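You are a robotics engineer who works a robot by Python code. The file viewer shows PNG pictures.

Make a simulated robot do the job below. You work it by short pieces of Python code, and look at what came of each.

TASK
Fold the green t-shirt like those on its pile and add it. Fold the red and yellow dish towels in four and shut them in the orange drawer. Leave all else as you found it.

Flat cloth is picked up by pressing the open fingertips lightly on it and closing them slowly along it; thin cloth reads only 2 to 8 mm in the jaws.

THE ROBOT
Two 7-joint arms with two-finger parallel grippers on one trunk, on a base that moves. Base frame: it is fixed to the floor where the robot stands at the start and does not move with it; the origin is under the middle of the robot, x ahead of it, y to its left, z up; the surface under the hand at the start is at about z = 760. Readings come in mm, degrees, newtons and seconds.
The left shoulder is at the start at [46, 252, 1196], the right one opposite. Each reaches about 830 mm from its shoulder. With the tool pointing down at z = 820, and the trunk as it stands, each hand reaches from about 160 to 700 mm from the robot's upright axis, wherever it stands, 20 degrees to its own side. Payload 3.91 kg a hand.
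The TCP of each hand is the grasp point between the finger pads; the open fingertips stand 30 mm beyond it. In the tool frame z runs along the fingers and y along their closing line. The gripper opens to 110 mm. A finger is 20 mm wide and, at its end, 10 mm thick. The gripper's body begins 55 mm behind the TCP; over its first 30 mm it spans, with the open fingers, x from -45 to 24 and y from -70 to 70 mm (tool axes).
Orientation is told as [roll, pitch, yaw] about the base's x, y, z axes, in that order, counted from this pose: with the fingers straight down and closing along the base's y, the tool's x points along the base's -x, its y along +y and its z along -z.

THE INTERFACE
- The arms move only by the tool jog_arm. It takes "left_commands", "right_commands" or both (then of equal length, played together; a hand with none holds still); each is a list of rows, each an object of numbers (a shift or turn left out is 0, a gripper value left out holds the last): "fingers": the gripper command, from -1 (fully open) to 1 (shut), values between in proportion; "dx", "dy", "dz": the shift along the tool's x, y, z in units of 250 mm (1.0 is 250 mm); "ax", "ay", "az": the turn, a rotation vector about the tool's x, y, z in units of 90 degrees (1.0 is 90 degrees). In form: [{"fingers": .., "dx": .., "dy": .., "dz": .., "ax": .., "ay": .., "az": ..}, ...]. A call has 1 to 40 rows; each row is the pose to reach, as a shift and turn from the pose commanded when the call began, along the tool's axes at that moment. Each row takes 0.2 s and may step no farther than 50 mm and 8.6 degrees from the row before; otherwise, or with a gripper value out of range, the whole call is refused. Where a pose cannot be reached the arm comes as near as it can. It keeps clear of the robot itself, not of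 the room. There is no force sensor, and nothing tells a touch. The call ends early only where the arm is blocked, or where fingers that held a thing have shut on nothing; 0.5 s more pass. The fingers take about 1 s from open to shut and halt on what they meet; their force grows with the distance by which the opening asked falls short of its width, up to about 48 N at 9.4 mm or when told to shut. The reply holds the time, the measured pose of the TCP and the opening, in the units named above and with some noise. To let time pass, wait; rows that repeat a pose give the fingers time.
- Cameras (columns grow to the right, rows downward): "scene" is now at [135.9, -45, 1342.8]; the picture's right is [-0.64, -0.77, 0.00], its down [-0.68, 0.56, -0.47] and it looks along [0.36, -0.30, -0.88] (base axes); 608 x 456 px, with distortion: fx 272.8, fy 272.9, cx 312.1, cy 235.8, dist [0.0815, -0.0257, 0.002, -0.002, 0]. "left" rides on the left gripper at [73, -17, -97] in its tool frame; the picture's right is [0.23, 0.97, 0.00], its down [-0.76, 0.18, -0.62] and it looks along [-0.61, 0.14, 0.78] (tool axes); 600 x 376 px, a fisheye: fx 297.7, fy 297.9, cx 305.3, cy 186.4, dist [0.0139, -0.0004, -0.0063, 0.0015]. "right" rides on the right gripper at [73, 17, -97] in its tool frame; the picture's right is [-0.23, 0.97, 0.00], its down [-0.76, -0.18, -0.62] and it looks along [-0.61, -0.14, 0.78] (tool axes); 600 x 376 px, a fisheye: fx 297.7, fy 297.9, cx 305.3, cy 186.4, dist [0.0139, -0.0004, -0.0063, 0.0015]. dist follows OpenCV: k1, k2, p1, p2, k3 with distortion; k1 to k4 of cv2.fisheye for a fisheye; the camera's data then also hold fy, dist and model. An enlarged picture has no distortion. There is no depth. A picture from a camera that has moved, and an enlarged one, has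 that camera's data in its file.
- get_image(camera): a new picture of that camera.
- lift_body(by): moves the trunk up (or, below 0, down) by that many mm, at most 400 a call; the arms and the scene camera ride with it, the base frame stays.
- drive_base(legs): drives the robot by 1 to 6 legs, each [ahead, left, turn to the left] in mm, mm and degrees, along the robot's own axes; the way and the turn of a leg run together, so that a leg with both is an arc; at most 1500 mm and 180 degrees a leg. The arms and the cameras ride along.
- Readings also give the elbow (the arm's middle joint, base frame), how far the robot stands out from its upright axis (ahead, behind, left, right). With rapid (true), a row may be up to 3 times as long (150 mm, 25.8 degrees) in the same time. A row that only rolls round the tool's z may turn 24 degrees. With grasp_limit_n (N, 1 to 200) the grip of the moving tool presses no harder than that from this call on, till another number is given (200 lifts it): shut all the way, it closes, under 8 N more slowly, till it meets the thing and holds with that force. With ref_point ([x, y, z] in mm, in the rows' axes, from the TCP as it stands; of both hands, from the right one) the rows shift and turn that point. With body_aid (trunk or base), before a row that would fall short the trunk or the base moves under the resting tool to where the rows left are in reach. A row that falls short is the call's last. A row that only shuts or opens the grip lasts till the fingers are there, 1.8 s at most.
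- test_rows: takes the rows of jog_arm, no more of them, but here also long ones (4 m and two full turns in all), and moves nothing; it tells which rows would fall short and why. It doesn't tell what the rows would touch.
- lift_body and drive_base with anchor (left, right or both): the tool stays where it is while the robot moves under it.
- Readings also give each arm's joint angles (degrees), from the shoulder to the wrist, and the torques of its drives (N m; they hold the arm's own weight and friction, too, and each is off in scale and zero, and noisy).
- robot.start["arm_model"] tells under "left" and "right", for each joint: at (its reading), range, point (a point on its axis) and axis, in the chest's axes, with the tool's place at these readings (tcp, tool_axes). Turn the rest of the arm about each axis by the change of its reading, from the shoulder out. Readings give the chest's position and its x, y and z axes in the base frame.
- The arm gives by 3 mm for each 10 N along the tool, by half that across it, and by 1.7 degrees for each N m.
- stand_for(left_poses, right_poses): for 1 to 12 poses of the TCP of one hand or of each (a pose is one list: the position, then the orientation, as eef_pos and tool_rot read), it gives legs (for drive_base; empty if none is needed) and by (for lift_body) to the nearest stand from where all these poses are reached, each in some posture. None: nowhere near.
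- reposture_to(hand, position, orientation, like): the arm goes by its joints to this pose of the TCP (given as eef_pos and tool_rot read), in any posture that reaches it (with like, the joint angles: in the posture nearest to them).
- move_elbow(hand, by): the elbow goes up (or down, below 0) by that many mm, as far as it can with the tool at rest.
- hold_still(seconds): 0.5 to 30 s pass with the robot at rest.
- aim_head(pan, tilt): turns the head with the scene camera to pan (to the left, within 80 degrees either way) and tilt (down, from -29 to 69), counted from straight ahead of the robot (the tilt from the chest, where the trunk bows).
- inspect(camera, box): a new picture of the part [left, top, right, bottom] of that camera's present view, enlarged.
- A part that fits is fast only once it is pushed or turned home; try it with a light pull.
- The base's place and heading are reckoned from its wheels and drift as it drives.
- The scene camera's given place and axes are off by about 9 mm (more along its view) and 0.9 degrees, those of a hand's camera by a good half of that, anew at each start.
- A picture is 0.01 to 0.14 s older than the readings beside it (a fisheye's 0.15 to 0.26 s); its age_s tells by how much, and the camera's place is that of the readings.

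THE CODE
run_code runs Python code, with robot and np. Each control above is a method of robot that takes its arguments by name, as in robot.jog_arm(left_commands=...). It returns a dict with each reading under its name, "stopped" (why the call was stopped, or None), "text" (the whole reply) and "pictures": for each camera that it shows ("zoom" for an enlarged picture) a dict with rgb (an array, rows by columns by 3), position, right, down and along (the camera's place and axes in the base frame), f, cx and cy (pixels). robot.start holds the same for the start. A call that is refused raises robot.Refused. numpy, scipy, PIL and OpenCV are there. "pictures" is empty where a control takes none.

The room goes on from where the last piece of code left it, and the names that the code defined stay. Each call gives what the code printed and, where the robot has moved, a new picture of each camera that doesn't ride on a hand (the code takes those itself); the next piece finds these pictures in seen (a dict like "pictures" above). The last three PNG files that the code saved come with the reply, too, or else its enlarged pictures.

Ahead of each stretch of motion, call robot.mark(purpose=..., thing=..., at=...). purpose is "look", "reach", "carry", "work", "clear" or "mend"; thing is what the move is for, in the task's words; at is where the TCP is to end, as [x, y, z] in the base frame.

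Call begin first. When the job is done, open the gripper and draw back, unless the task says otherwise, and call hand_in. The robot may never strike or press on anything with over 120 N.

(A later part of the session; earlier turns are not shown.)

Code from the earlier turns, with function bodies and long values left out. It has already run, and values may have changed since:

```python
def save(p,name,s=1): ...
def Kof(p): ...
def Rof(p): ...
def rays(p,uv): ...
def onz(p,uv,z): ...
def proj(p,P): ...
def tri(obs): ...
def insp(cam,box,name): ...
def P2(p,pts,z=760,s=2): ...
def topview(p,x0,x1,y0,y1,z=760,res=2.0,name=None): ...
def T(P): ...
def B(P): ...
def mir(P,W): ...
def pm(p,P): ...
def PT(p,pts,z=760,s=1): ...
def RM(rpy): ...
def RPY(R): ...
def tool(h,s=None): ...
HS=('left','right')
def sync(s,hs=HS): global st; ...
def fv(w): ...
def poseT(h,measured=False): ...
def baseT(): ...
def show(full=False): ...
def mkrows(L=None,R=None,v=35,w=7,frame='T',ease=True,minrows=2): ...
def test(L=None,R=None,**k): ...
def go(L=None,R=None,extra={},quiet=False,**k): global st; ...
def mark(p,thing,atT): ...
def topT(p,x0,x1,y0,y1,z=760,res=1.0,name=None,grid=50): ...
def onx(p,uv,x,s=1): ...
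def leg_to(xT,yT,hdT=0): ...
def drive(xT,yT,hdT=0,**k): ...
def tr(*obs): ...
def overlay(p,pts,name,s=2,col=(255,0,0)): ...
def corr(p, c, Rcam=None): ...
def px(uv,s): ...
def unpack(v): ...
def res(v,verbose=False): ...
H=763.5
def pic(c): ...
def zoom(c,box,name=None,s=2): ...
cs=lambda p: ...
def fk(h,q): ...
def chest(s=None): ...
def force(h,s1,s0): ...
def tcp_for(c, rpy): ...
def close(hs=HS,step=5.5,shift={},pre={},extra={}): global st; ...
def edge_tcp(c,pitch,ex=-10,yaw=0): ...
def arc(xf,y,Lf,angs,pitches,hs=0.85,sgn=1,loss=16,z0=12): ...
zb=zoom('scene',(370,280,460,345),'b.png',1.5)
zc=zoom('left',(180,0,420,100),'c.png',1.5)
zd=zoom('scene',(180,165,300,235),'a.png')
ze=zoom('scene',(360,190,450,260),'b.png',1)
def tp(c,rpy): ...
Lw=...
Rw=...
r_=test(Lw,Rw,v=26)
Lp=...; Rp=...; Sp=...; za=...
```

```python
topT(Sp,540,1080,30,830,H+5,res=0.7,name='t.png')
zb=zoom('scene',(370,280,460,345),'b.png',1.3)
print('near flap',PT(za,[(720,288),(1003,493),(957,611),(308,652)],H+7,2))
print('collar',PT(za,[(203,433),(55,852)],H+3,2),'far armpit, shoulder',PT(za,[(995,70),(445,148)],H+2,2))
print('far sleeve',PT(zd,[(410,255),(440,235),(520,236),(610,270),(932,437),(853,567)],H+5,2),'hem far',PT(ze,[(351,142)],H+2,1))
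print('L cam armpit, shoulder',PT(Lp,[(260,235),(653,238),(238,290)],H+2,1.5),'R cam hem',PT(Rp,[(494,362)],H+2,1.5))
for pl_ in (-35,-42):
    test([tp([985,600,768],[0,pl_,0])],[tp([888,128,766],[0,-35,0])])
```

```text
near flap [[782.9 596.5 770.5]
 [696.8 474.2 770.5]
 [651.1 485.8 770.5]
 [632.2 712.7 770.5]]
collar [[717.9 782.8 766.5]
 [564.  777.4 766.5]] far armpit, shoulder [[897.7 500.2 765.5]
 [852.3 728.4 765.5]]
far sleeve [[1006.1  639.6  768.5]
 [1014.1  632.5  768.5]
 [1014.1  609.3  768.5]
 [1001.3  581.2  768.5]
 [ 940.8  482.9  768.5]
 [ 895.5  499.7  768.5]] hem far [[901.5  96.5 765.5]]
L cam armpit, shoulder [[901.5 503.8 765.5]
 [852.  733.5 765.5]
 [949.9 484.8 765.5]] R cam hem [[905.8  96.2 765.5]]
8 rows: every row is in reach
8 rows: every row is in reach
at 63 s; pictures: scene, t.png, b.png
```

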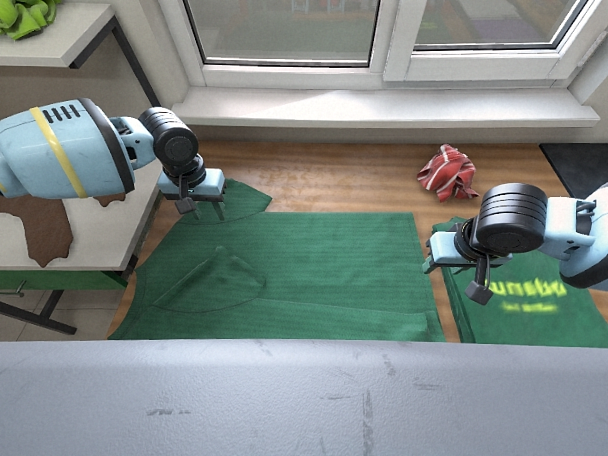

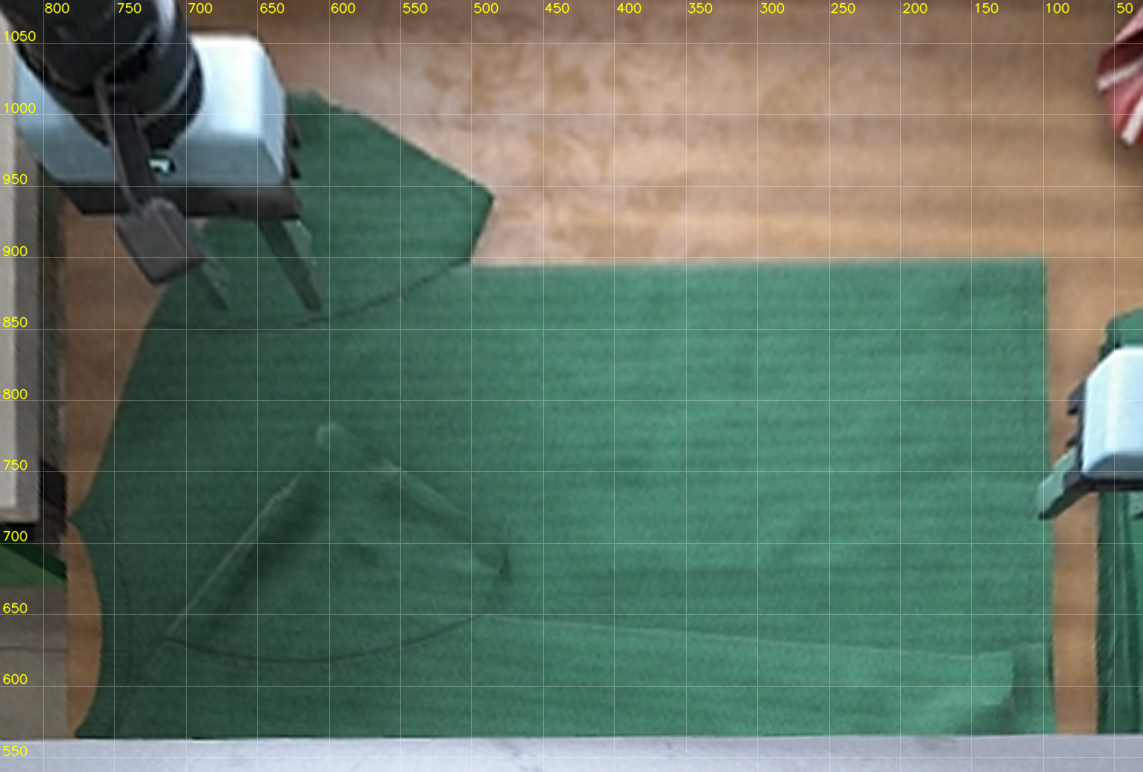

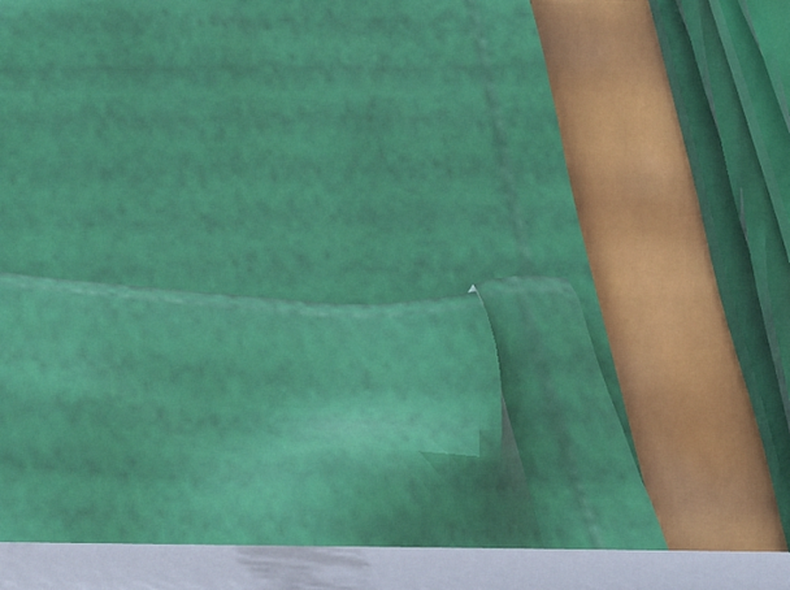

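```python
oL=[0,-30,0];oR=[0,0,0]
Lw=[(*tp([930,612,835],[0,-22,0]),42),(*tp([997,614,778],oL),42)]
Rw=[(*tp([830,120,830],[0,-3,0]),42),(*tp([888,122,774],oR),42)]
r_=test(Lw,Rw,v=40)
if 'every row' in r_['text']:
    mark('reach','the green t-shirt',Lw[-1][0])
    s0=go(Lw,Rw,v=40); show(True)
    Lp=zoom('left',(150,10,470,260),'l.png',1.3);Rp=zoom('right',(150,10,470,260),'r.png',1.3)
```

```text
8 rows: every row is in reach
l T [990.9 614.  809.2] [  0.1 -30.   -0. ] err [ 0.3 -0.   0.2] w 42.2 elb [ 630.3  716.8 1092. ]
r T [888.7 122.5 804.2] [0.  0.  0.3] err [0.7 0.5 0.2] w 41.8 elb [ 624.3   -9.9 1080.9]
base (array([283.9, 360.9]), np.float64(0.09999999999999787)) chest [ 312.5  358.8 1201.2] clock 65.2 stopped None
l T [990.9 614.  809.2] [  0.1 -30.   -0. ] err [ 0.3 -0.   0.2] w 42.2 elb [ 630.3  716.8 1092. ]
   q [92.3, 23.5, -98.2, 49.2, 67.1, -42.3, 39.2] tau [21.83, 1.34, 7.91, 0.72, -0.35, 0.32, 0.08]
r T [888.7 122.5 804.2] [0.  0.  0.3] err [0.7 0.5 0.2] w 41.8 elb [ 624.3   -9.9 1080.9]
   q [88.8, 25.8, -86.1, 56.8, 76.6, -74.8, 32.0] tau [19.07, 1.21, 6.11, 1.92, -0.26, 0.18, 0.13]
base (array([283.9, 360.9]), np.float64(0.09999999999999787)) chest [ 312.5  358.8 1201.2] clock 65.2 stopped None
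at 65 s; pictures: scene, l.png, r.png
```

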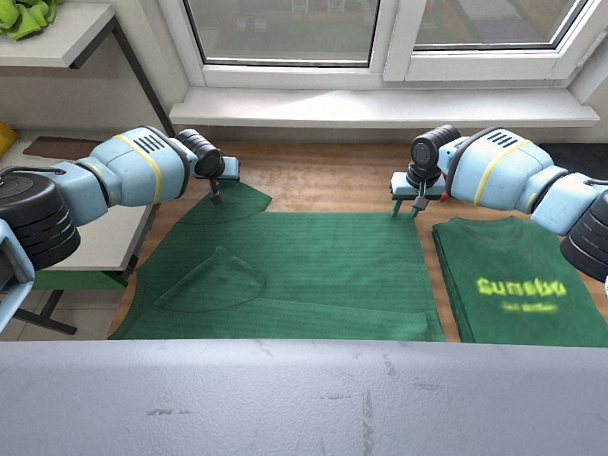

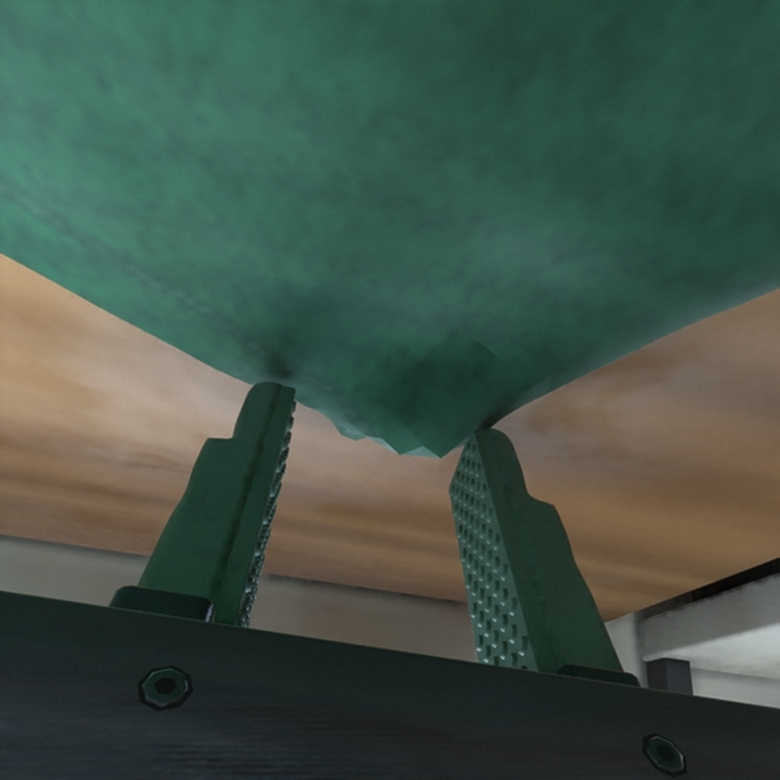

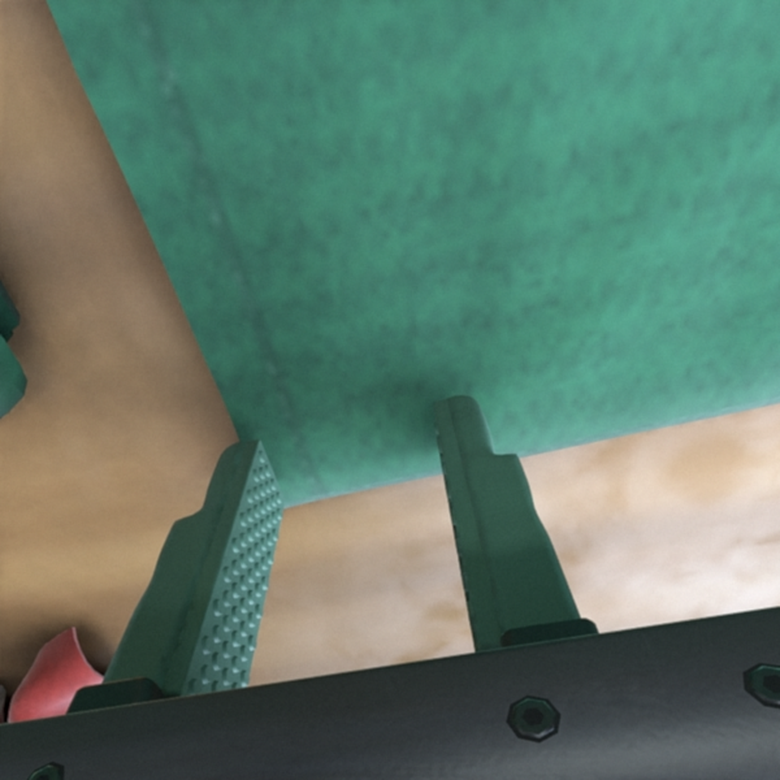

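```python
print(PT(Rp,[(238,440),(50,0),(290,507),(780,405)],H+2,1.3),PT(Lp,[(250,383),(505,412),(440,457),(0,255),(780,288)],H+6,1.3))
Lw=[tp([992,615,763.5],oL)];Rw=[tp([890,122,761.5],oR)]
mark('work','the green t-shirt',Lw[0][0])
s1=go(Lw,Rw,v=6,ease=False)
for h in HS: print(h,force(h,s1,s0))
```

```text
[[882.1  92.9 765.5]
 [793.1  92.7 765.5]
 [906.4  99.6 765.5]
 [903.3 232.6 765.5]] [[1012.   580.3  769.5]
 [1001.4  646.5  769.5]
 [1030.7  637.9  769.5]
 [ 984.6  529.6  769.5]
 [ 947.6  676.6  769.5]]
l T [987.5 614.5 799.8] [ -0.1 -30.5   0.1] err [ 1.8 -0.5  5.3] w 42.2 elb [ 627.9  716.8 1086.3]
r T [890.  121.9 793. ] [-0.1  0.   0.2] err [-0.  -0.1  1.5] w 41.8 elb [ 624.4   -2.3 1076. ]
base (array([284., 361.]), np.float64(0.09999999999999787)) chest [ 311.2  358.9 1201.6] clock 66.1 stopped None
left [ 0.1 -0.3  9.1]
right [-0.8 -0.5  3.3]
at 66 s; pictures: scene
```

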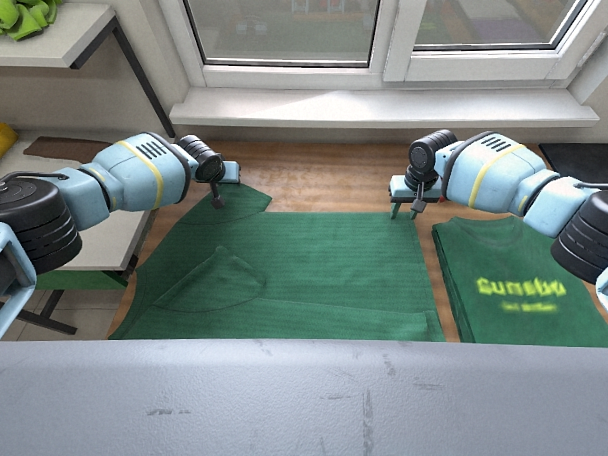

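```python
s2=close(step=7,shift={'left':[0,-7,2.5],'right':[0,9,-0.5]})
for h in HS: print(h,force(h,s2,s0))
Lp=zoom('left',(150,10,470,260),'l.png',1.3);Rp=zoom('right',(150,10,470,260),'r.png',1.3)
```

```text
l T [986.2 608.6 799.8] [ -0.2 -30.1   0.3] err [0.6 0.6 2.8] w 3.4 elb [ 628.3  713.6 1087. ]
r T [890.  130.6 792.6] [-0.1 -0.3  0.1] err [-0.  -0.4  1.6] w 3.2 elb [ 626.7    1.9 1078.9]
base (array([283.9, 360.9]), np.float64(0.09999999999999787)) chest [ 310.9  358.8 1202.7] clock 68.0 stopped None
left [-1.2  1.4  6.1]
right [-0.5 -1.5  3.2]
at 68 s; pictures: scene, l.png, r.png
```

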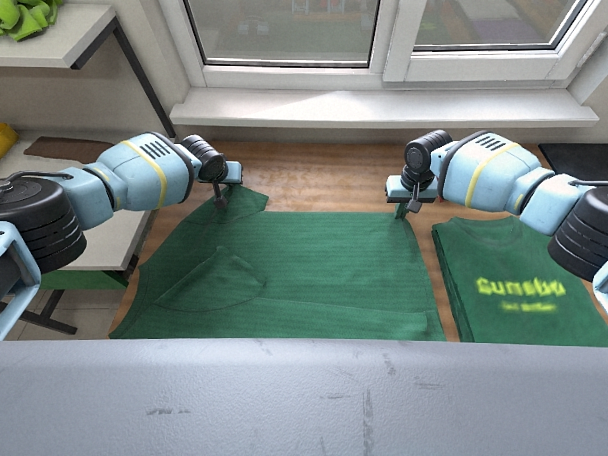

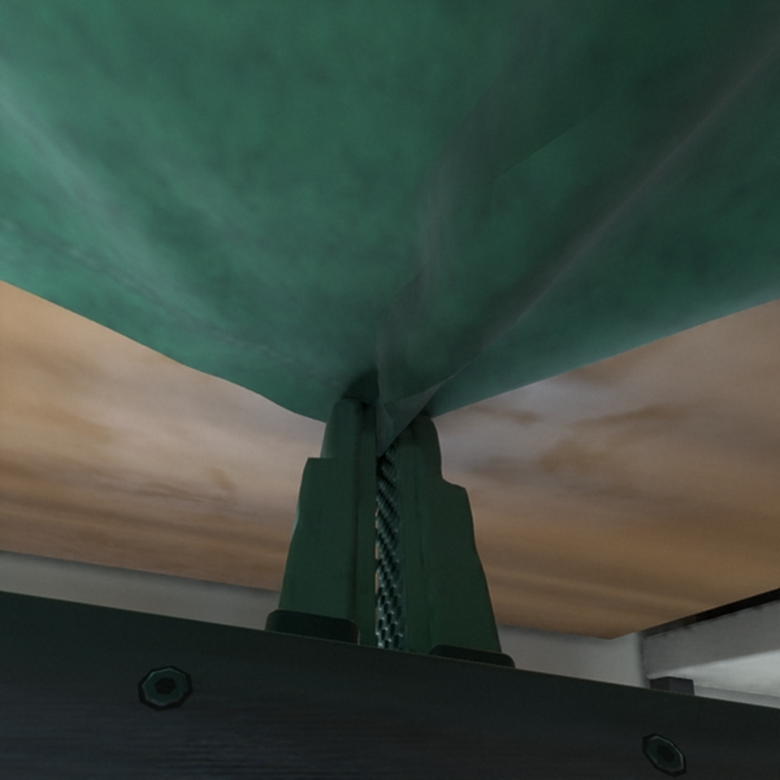

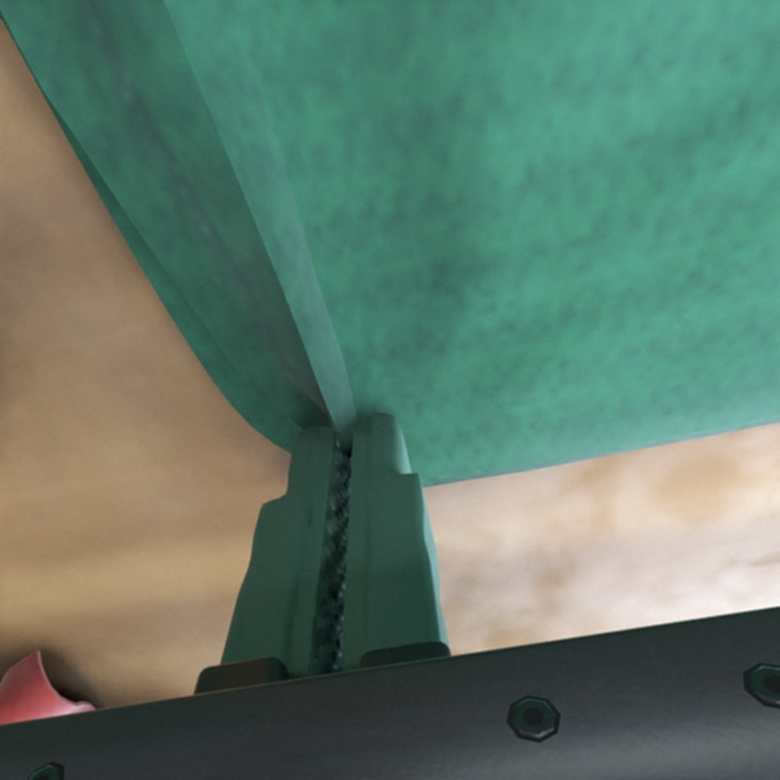

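```python
angs=[15,40,65,90,120,150,180]
Lw=arc(790,608,202,angs,[-30,-30,-32,-36,-42,-50,-56],sgn=-1,loss=12,z0=20,hs=0.8); Rw=arc(790,126,90,angs,[-3,-10,-18,-27,-36,-44,-50],sgn=-1,hs=0.9,loss=8,z0=14)
for a_,b_ in zip(Lw,Rw): print(a_,b_)
r_=test(Lw,Rw,v=30)
if 'every row' in r_['text']:
    mark('work','the green t-shirt',Lw[-1][0])
    go(Lw,Rw,v=30); show(True)
    Sp=pic('scene'); Lp=pic('left'); Rp=pic('right'); topT(Sp,500,1000,-50,850,H+6,res=0.75,name='t.png'); save(Lp,'l.png',1.5); save(Rp,'r.png',1.5)
```

```text
(array([977.8, 608. , 840.8]), [0, -30, 0]) (array([884.7, 126. , 819. ]), [0, -3, 0])
(array([936.4, 608. , 904.4]), [0, -30, 0]) (array([862.2, 126. , 851.9]), [0, -10, 0])
(array([866.1, 608. , 947.8]), [0, -32, 0]) (array([827.1, 126. , 874.2]), [0, -18, 0])
(array([780.5, 608. , 963.4]), [0, -36, 0]) (array([785.3, 126. , 882.2]), [0, -27, 0])
(array([680.4, 608. , 943.2]), [0, -42, 0]) (array([738.1, 126. , 872. ]), [0, -36, 0])
(array([607.2, 608. , 886.9]), [0, -50, 0]) (array([704.2, 126. , 844.2]), [0, -44, 0])
(array([580.7, 608. , 811.6]), [0, -56, 0]) (array([691.4, 126. , 807.4]), [0, -50, 0])
21 rows: left hand would fall short: row 15, 16, 17, 18, 19, 20, 21 (row 15: joint 4 at its end (1 is at the shoulder); short by 29.0 mm and 2.0 degrees; another posture of the arm reaches the last pose; with body_aid the robot looks for a place from which the rows are in reach)
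at 68 s; pictures: scene
```

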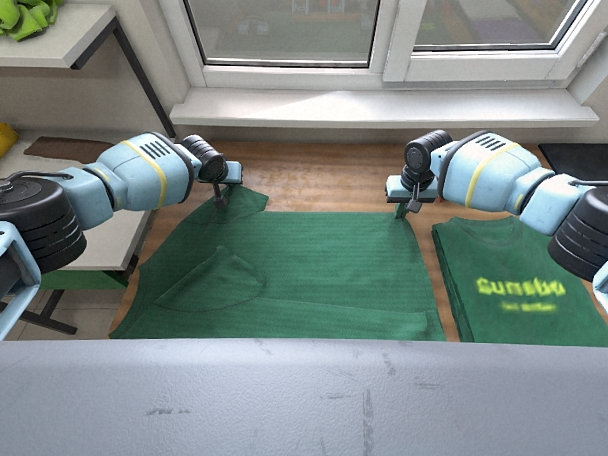

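```python
angs=[15,40,65,90,120,145,165,180]
for pp in ([-30,-27,-24,-20,-14,-14,-26,-48],[-30,-26,-20,-12,-6,-6,-20,-44]):
    Lw=arc(790,608,202,angs,pp,sgn=-1,loss=12,z0=20,hs=0.75); Rw=arc(790,126,90,angs,[-3,-10,-18,-27,-35,-42,-47,-50],sgn=-1,hs=0.9,loss=8,z0=14)
    r_=test(Lw,Rw,v=30)
    if 'every row' in r_['text']: break
if 'every row' in r_['text']:
    mark('work','the green t-shirt',Lw[-1][0])
    go(Lw,Rw,v=30); show(True)
    Sp=pic('scene'); Lp=pic('left'); Rp=pic('right'); topT(Sp,500,1000,-50,850,H+6,res=0.75,name='t.png'); save(Lp,'l.png',1.5); save(Rp,'r.png',1.5)
```

```text
22 rows: left hand would fall short: row 18, 19 (row 18: joint 4 at its end (1 is at the shoulder); short by 7.0 mm and 2.0 degrees; another posture of the arm reaches the last pose; with body_aid the robot looks for a place from which the rows are in reach)
22 rows: every row is in reach
l T [586.5 608.3 814.9] [ -0.3 -44.2   0.2] err [ 0.2  0.3 -0.1] w 3.4 elb [ 468.6  890.9 1076.2]
r T [692.  126.2 807.6] [ -0.1 -50.1   0.1] err [0.5 0.2 0.2] w 3.0 elb [ 484.1 -151.9 1047.9]
base (array([283.9, 360.9]), np.float64(0.09999999999999787)) chest [ 312.5  358.7 1201.3] clock 72.9 stopped None
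l T [586.5 608.3 814.9] [ -0.3 -44.2   0.2] err [ 0.2  0.3 -0.1] w 3.4 elb [ 468.6  890.9 1076.2]
   q [74.6, 61.3, -120.4, 140.7, -16.9, -80.4, 107.6] tau [7.17, 3.08, 5.35, 5.49, -0.6, -0.28, 0.06]
r T [692.  126.2 807.6] [ -0.1 -50.1   0.1] err [0.5 0.2 0.2] w 3.0 elb [ 484.1 -151.9 1047.9]
   q [67.5, 56.0, -99.5, 126.7, -11.3, -71.9, 99.0] tau [9.31, 3.69, 5.34, 4.78, -0.78, 0.01, 0.08]
base (array([283.9, 360.9]), np.float64(0.09999999999999787)) chest [ 312.5  358.7 1201.3] clock 72.9 stopped None
at 75 s; pictures: scene, t.png, l.png, r.png
```

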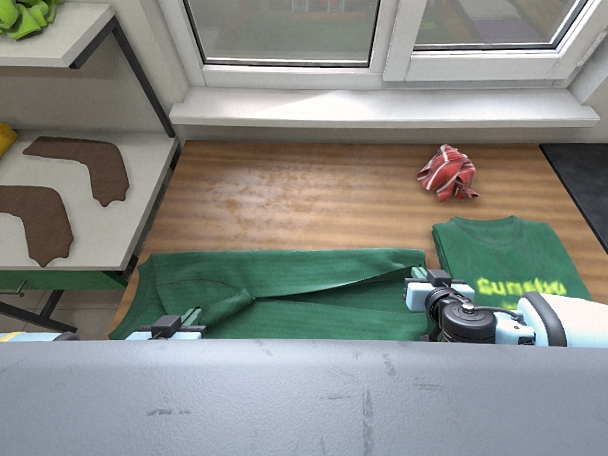

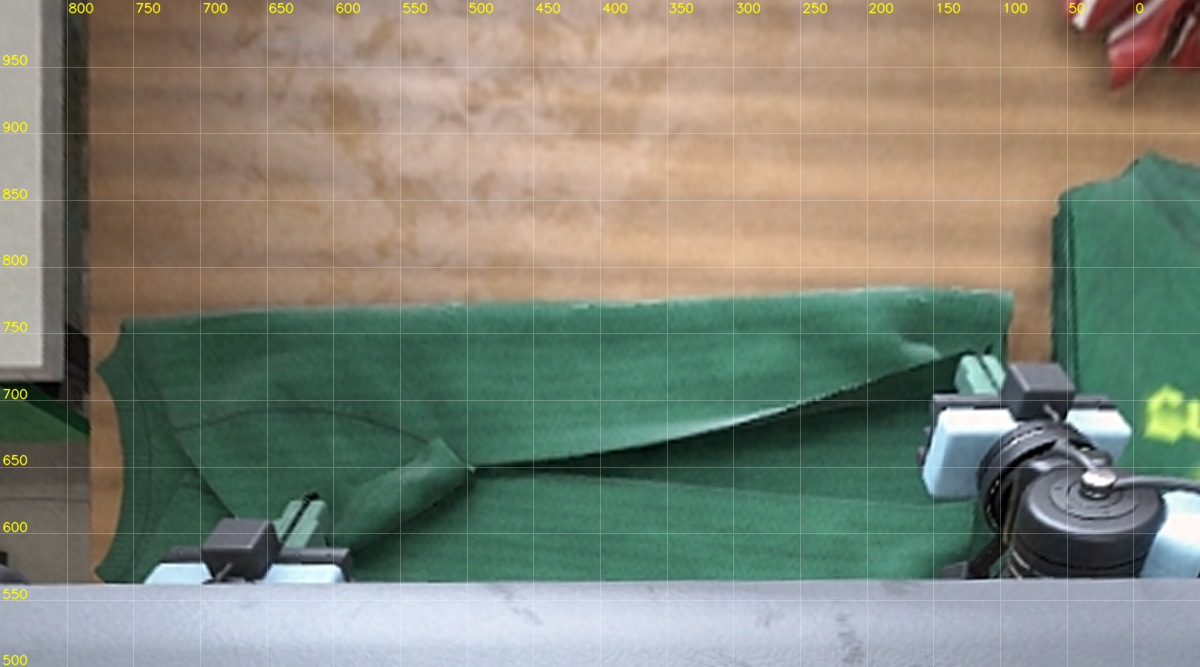

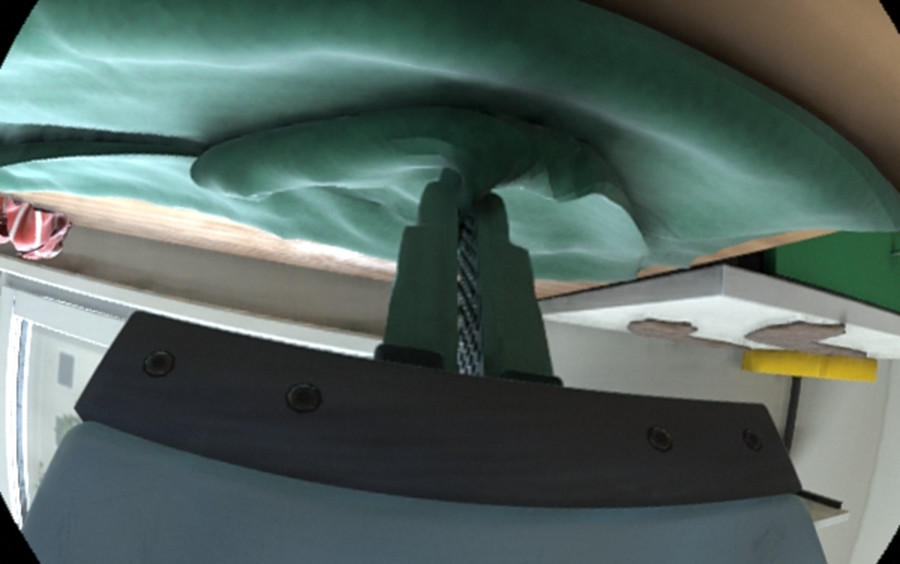

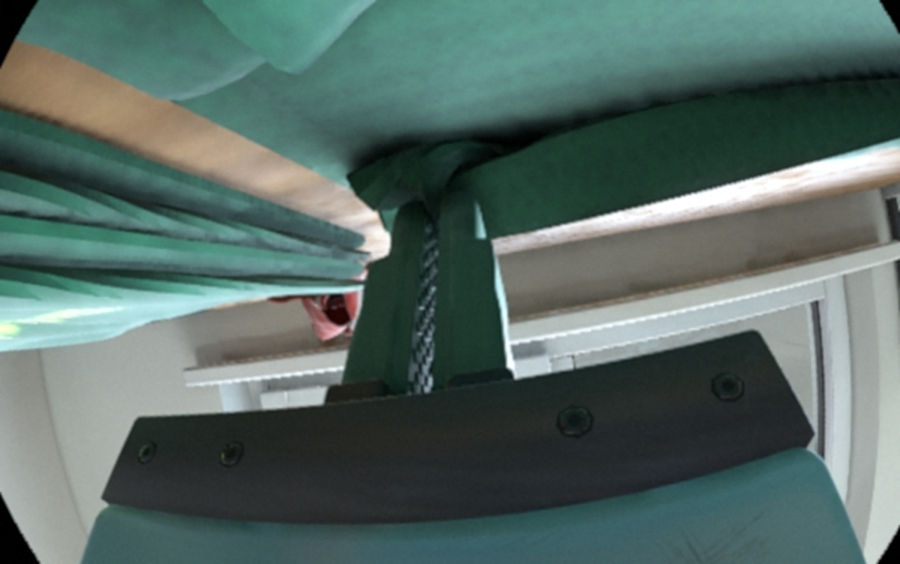

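```python
for z_ in (768,774): print(z_,PT(Lp,[(605,0),(700,48),(800,110),(880,178),(898,215)],z_,1.5).ravel())
za=zoom('scene',(100,235,280,345),'a.png'); zb=zoom('scene',(270,235,450,345),'b.png')
zc=zoom('left',(380,0,600,200),'c.png',1.3)
```

```text
768 [528.  619.9 768.  530.3 643.6 768.  532.8 678.8 768.  538.4 730.4 768.  549.8 766.9 768. ]
774 [522.6 617.4 774.  524.7 638.9 774.  527.  670.9 774.  532.1 717.8 774.  542.4 750.9 774. ]
at 75 s; pictures: a.png, b.png, c.png
```

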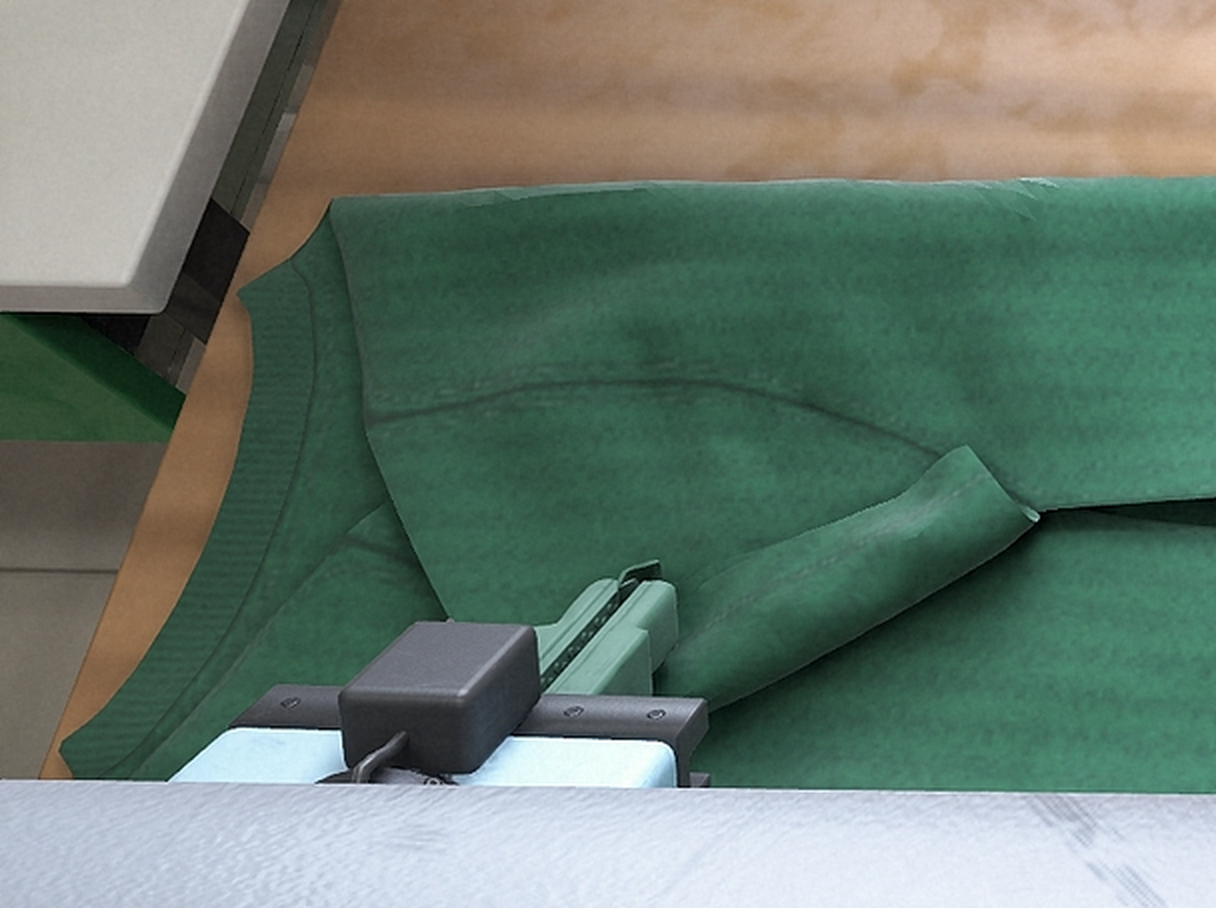

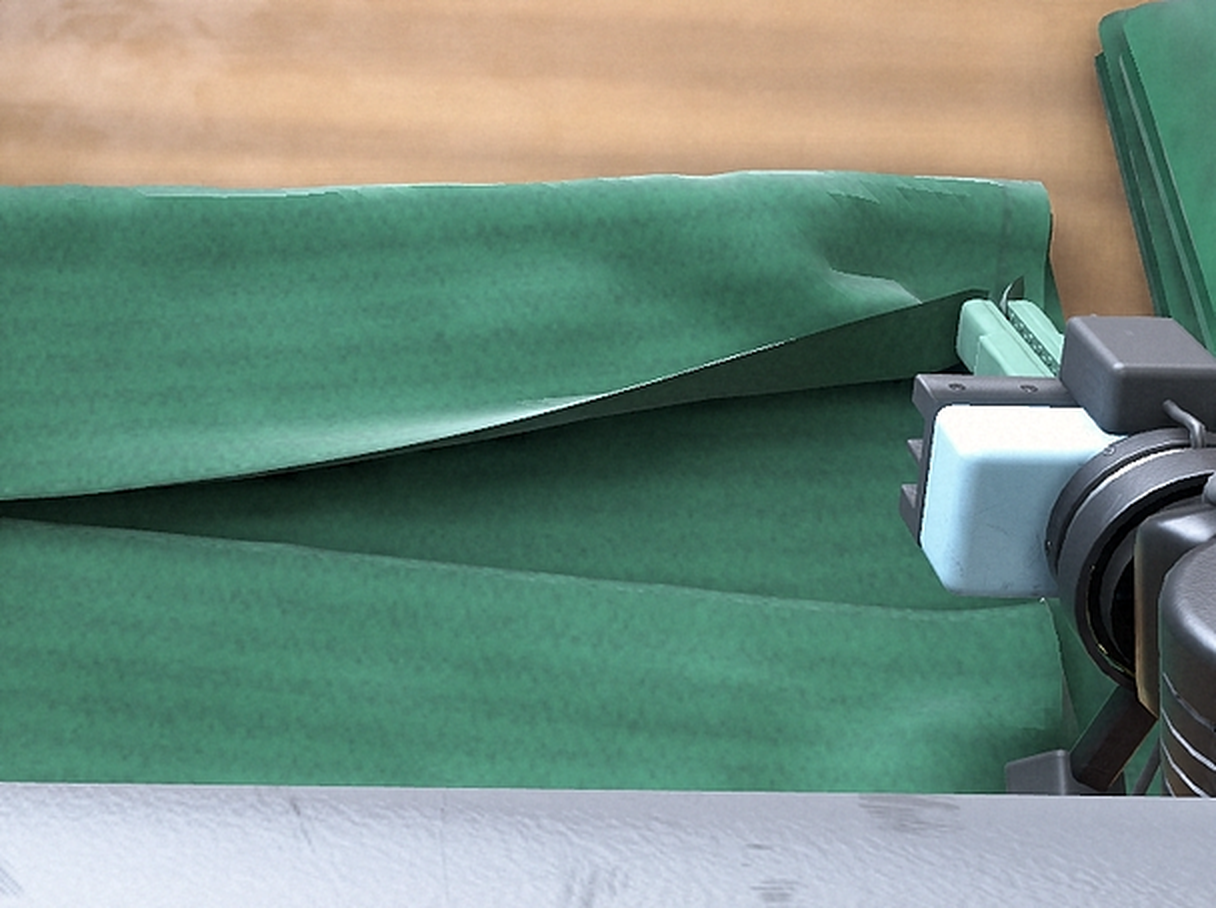

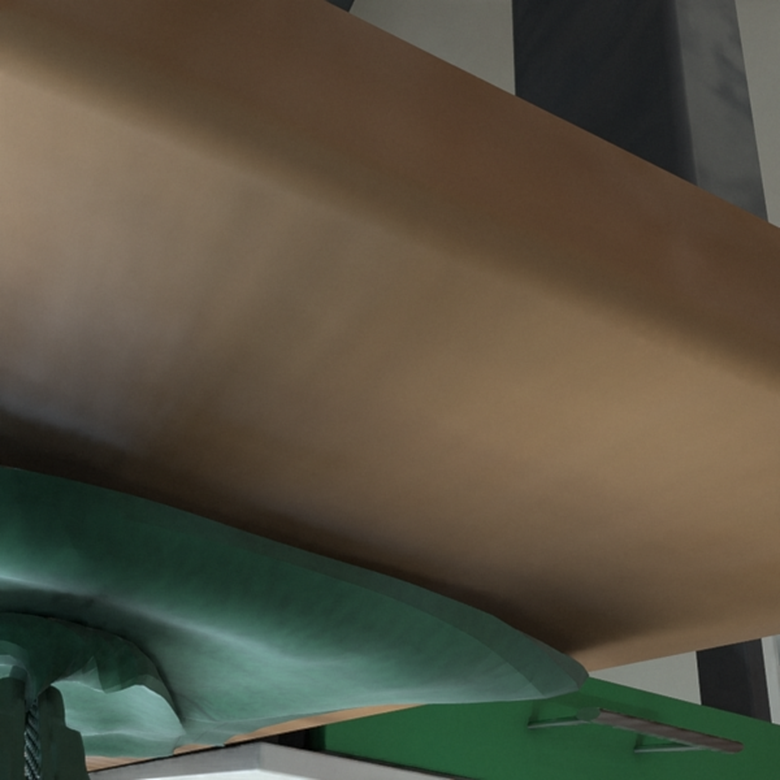

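```python
def et(c,p,ex=10): return (edge_tcp(c,p,ex),[0,p,0])
Lw=[et([630,608,830],-24),et([700,608,890],-16),et([805,610,912],-20),et([735,610,893],-22),et([680,610,845],-32),et([654,610,786],-50)]
Rw=[et([718,126,795],-48),et([735,126,812],-44),et([765,126,822],-40),et([745,126,816],-43),et([727,126,802],-47),et([716,124,781],-50)]
r_=test(Lw,Rw,v=30)
if 'every row' in r_['text']:
    mark('mend','the green t-shirt',Lw[-1][0])
    go(Lw,Rw,v=30)
    Sp=pic('scene'); topT(Sp,500,1000,-50,850,H+6,res=0.75,name='t.png'); za=zoom('scene',(100,215,290,345),'a.png')
```

```text
19 rows: every row is in reach
l T [636.9 609.6 812.6] [  0.1 -50.2  -0.3] err [-0.6 -0.4 -0.3] w 3.4 elb [ 479.8  884.8 1076. ]
r T [699.5 124.4 807.7] [ -0.1 -49.8  -0. ] err [ 0.   0.4 -0.2] w 3.0 elb [ 487.4 -151.8 1051.1]
base (array([283.9, 360.9]), np.float64(0.09999999999999787)) chest [ 312.3  358.6 1202. ] clock 79.1 stopped None
at 79 s; pictures: scene, t.png, a.png
```

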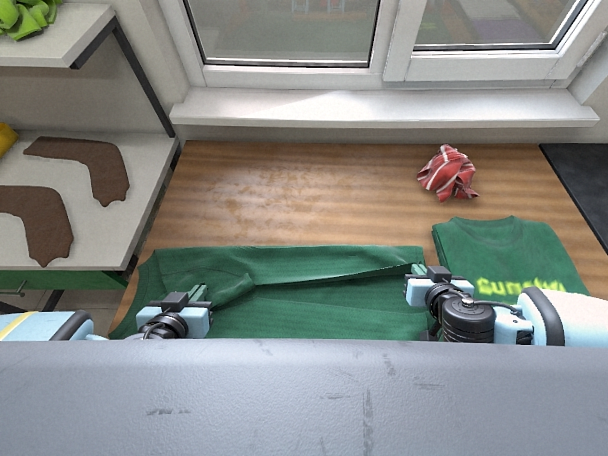

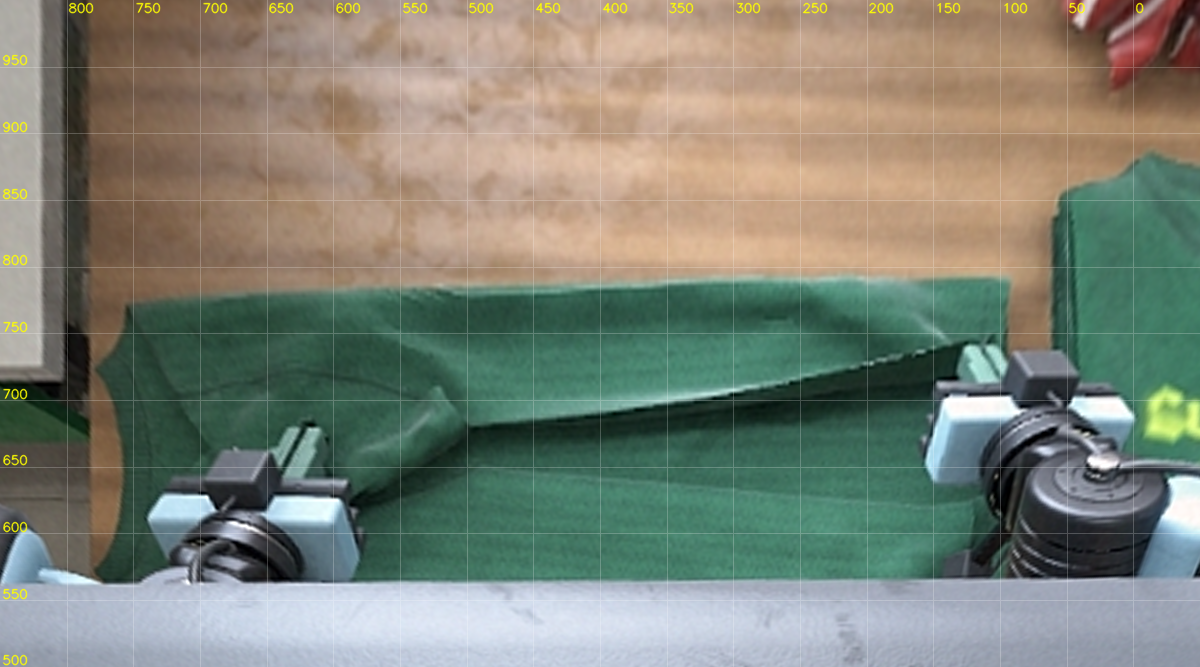

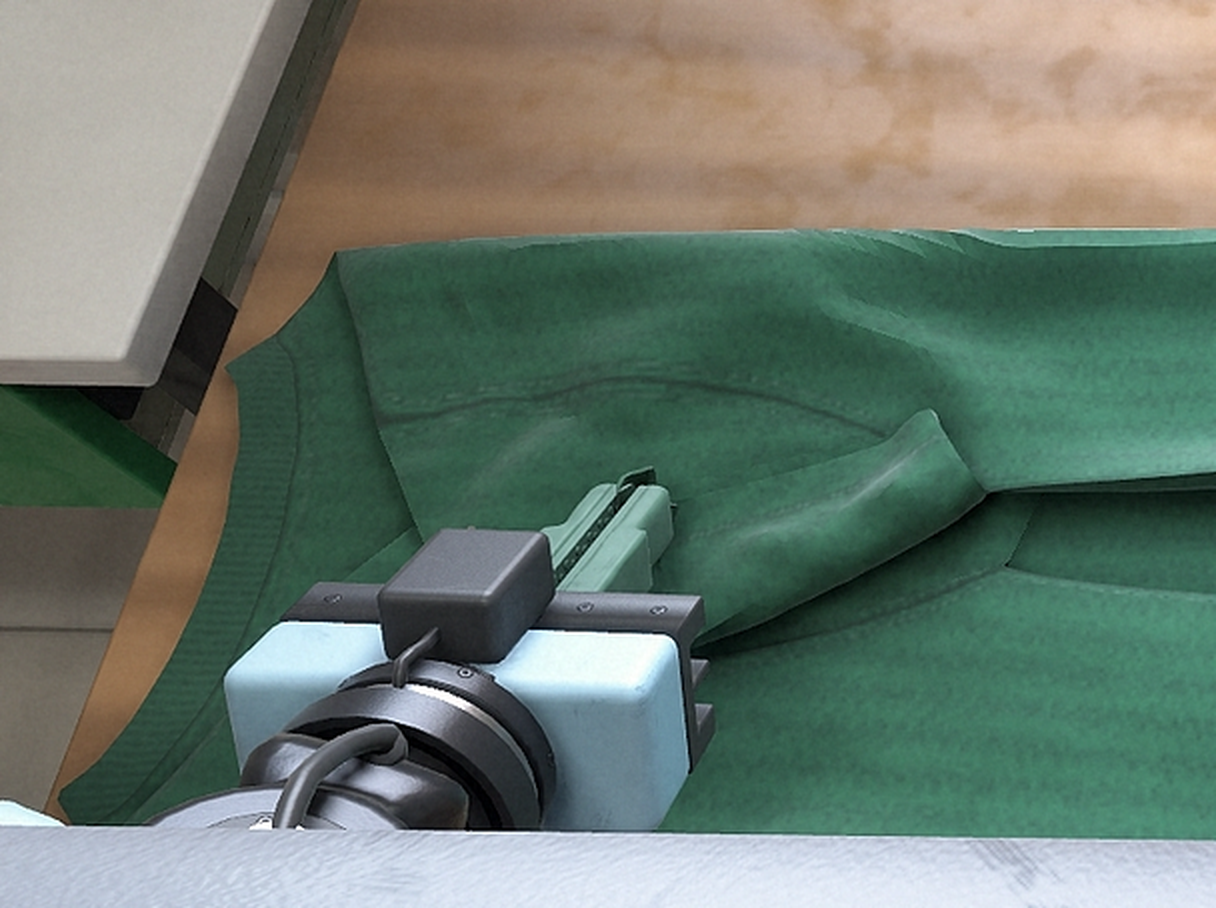

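```python
pl,_=poseT('left');pr,_=poseT('right')
Lw=[(pl+[0,0,3],[0,-50,0],32),(pl+[10,0,40],[0,-38,0],36),(*tp([735,605,860],[0,-8,0]),30)]
Rw=[(pr+[0,0,3],[0,-50,0],32),(pr+[8,0,38],[0,-40,0],36),(*tp([765,135,850],[0,-8,0]),30)]
r_=test(Lw,Rw,v=30)
if 'every row' in r_['text']:
    mark('clear','the green t-shirt',Lw[-1][0])
    go(Lw,Rw,v=30)
    Sp=pic('scene'); za=zoom('scene',(120,215,290,345),'a.png'); zb=zoom('scene',(330,225,460,330),'b.png',1.5)
    Lp=pic('left');Rp=pic('right'); save(np.vstack([Lp['rgb'],Rp['rgb']]),'l.png',1.5)
```

```text
10 rows: every row is in reach
l T [740.4 604.7 891.5] [-0.1 -8.2 -0.2] err [-0.3 -0.3  0.4] w 30.7 elb [ 554.6  856.4 1164. ]
r T [771.4 135.2 880.9] [-0.  -7.8  0. ] err [ 0.7  0.2 -0.2] w 30.6 elb [ 570.1 -113.7 1119. ]
base (array([283.9, 360.9]), np.float64(0.09999999999999787)) chest [ 312.2  358.7 1202.2] clock 86.6 stopped None
at 87 s; pictures: scene, a.png, b.png, l.png
```

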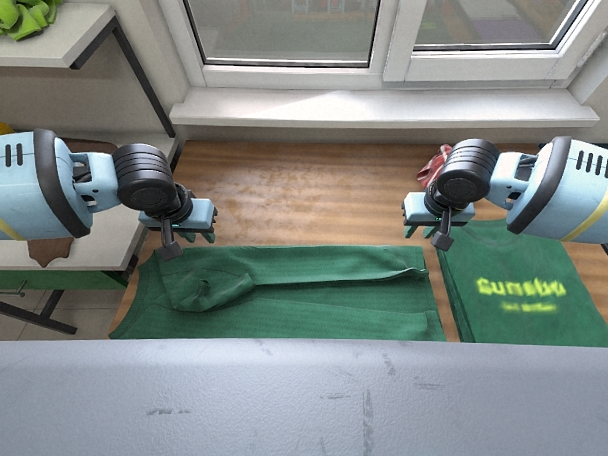

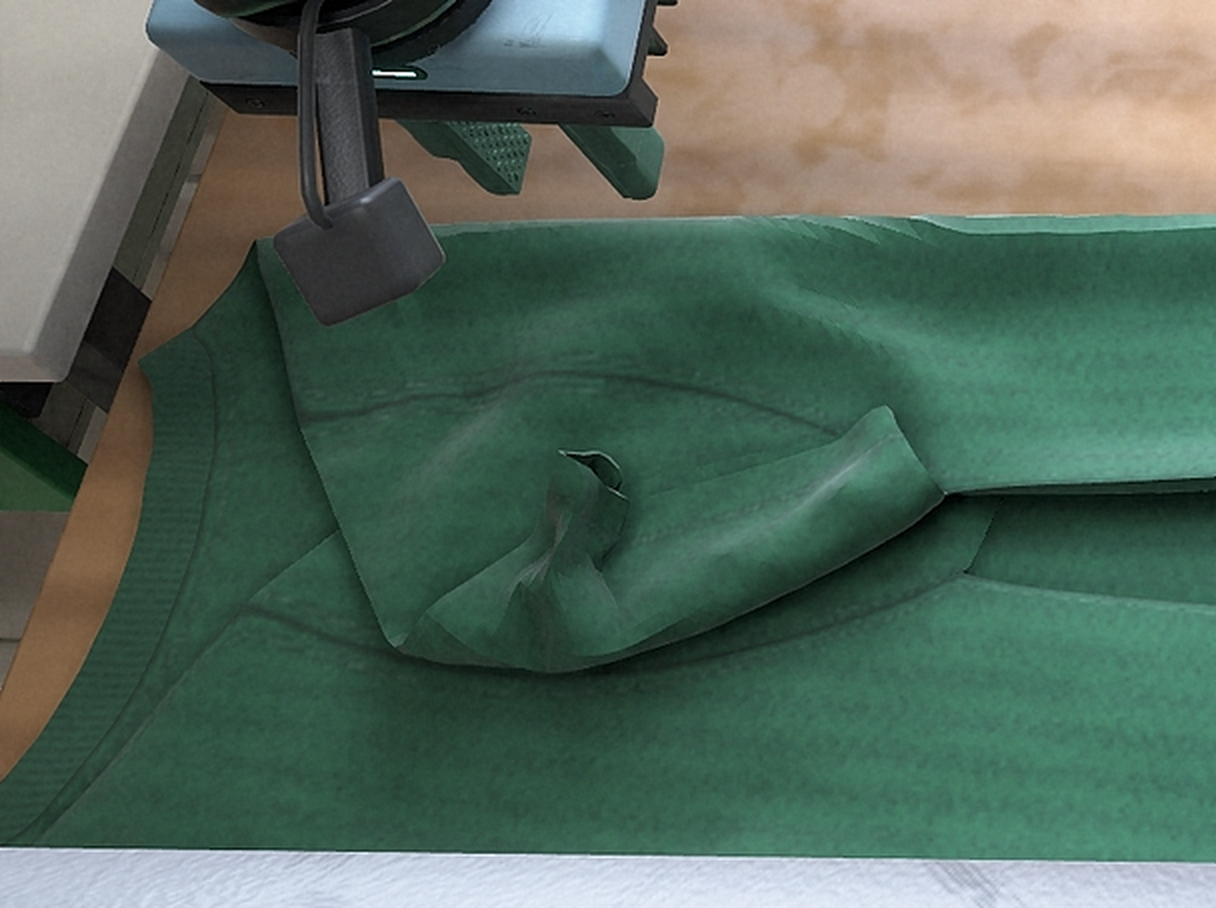

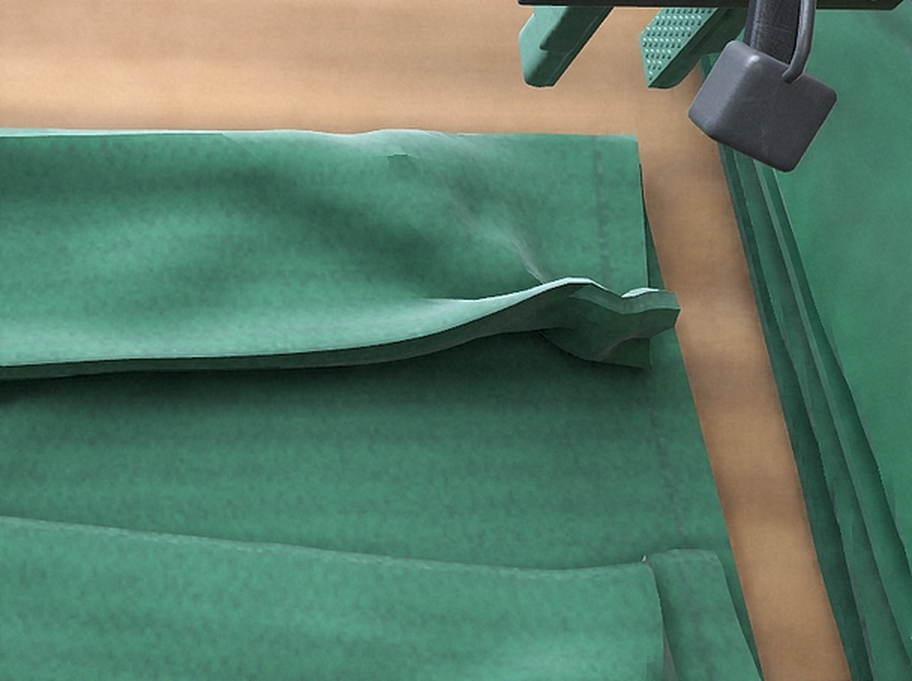

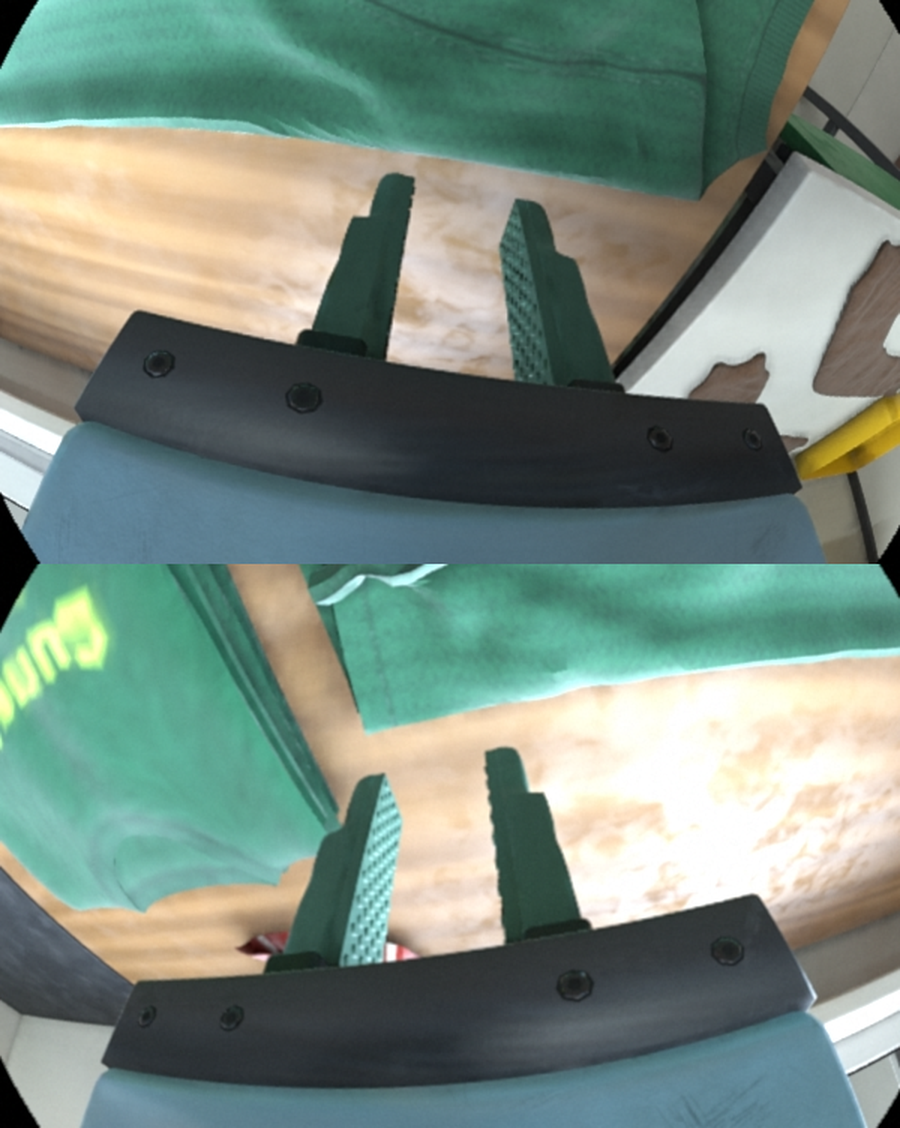

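```python
print(PT(za,[(590,460),(885,408),(945,495),(550,670),(398,645),(660,495)],785,2))
o=[0,-8,0]
Lw=[(*tp([728,594,815],o),26),(*tp([715,594,785],o),26),(*tp([630,598,785],o),26),(*tp([548,602,782],[0,0,0]),26),(*tp([545,630,850],[0,8,0]),42)]
Rw=[(*tp([762,125,805],o),26),(*tp([752,125,775],o),26),(*tp([705,123,773],o),26),(*tp([655,120,772],[0,0,0]),26),(*tp([620,170,860],[0,0,0]),42)]
r_=test(Lw,Rw,v=26)
if 'every row' in r_['text']:
    mark('work','the green t-shirt',Lw[-2][0])
    go(Lw,Rw,v=26)
    Sp=pic('scene'); topT(Sp,500,1000,-50,850,H+6,res=0.75,name='t.png')
    Lp=pic('left');Rp=pic('right'); save(np.vstack([Lp['rgb'],Rp['rgb']]),'l.png',1.5)
```

```text
[[682.3 609.5 785. ]
 [702.3 516.7 785. ]
 [672.3 493.  785. ]
 [613.7 606.1 785. ]
 [620.6 654.5 785. ]
 [670.7 584.3 785. ]]
16 rows: every row is in reach
l T [538.6 629.7 881. ] [-0.2  7.8 -0. ] err [-0.7 -0.3 -0.1] w 40.8 elb [ 473.   911.1 1161.1]
r T [620.5 169.9 890.2] [ 0.1  0.2 -0.1] err [ 0.5 -0.1  0.2] w 43.0 elb [ 550.6 -129.6 1108.9]
base (array([283.9, 360.9]), np.float64(0.09999999999999787)) chest [ 312.2  358.7 1202.3] clock 90.5 stopped None
at 91 s; pictures: scene, t.png, l.png
```

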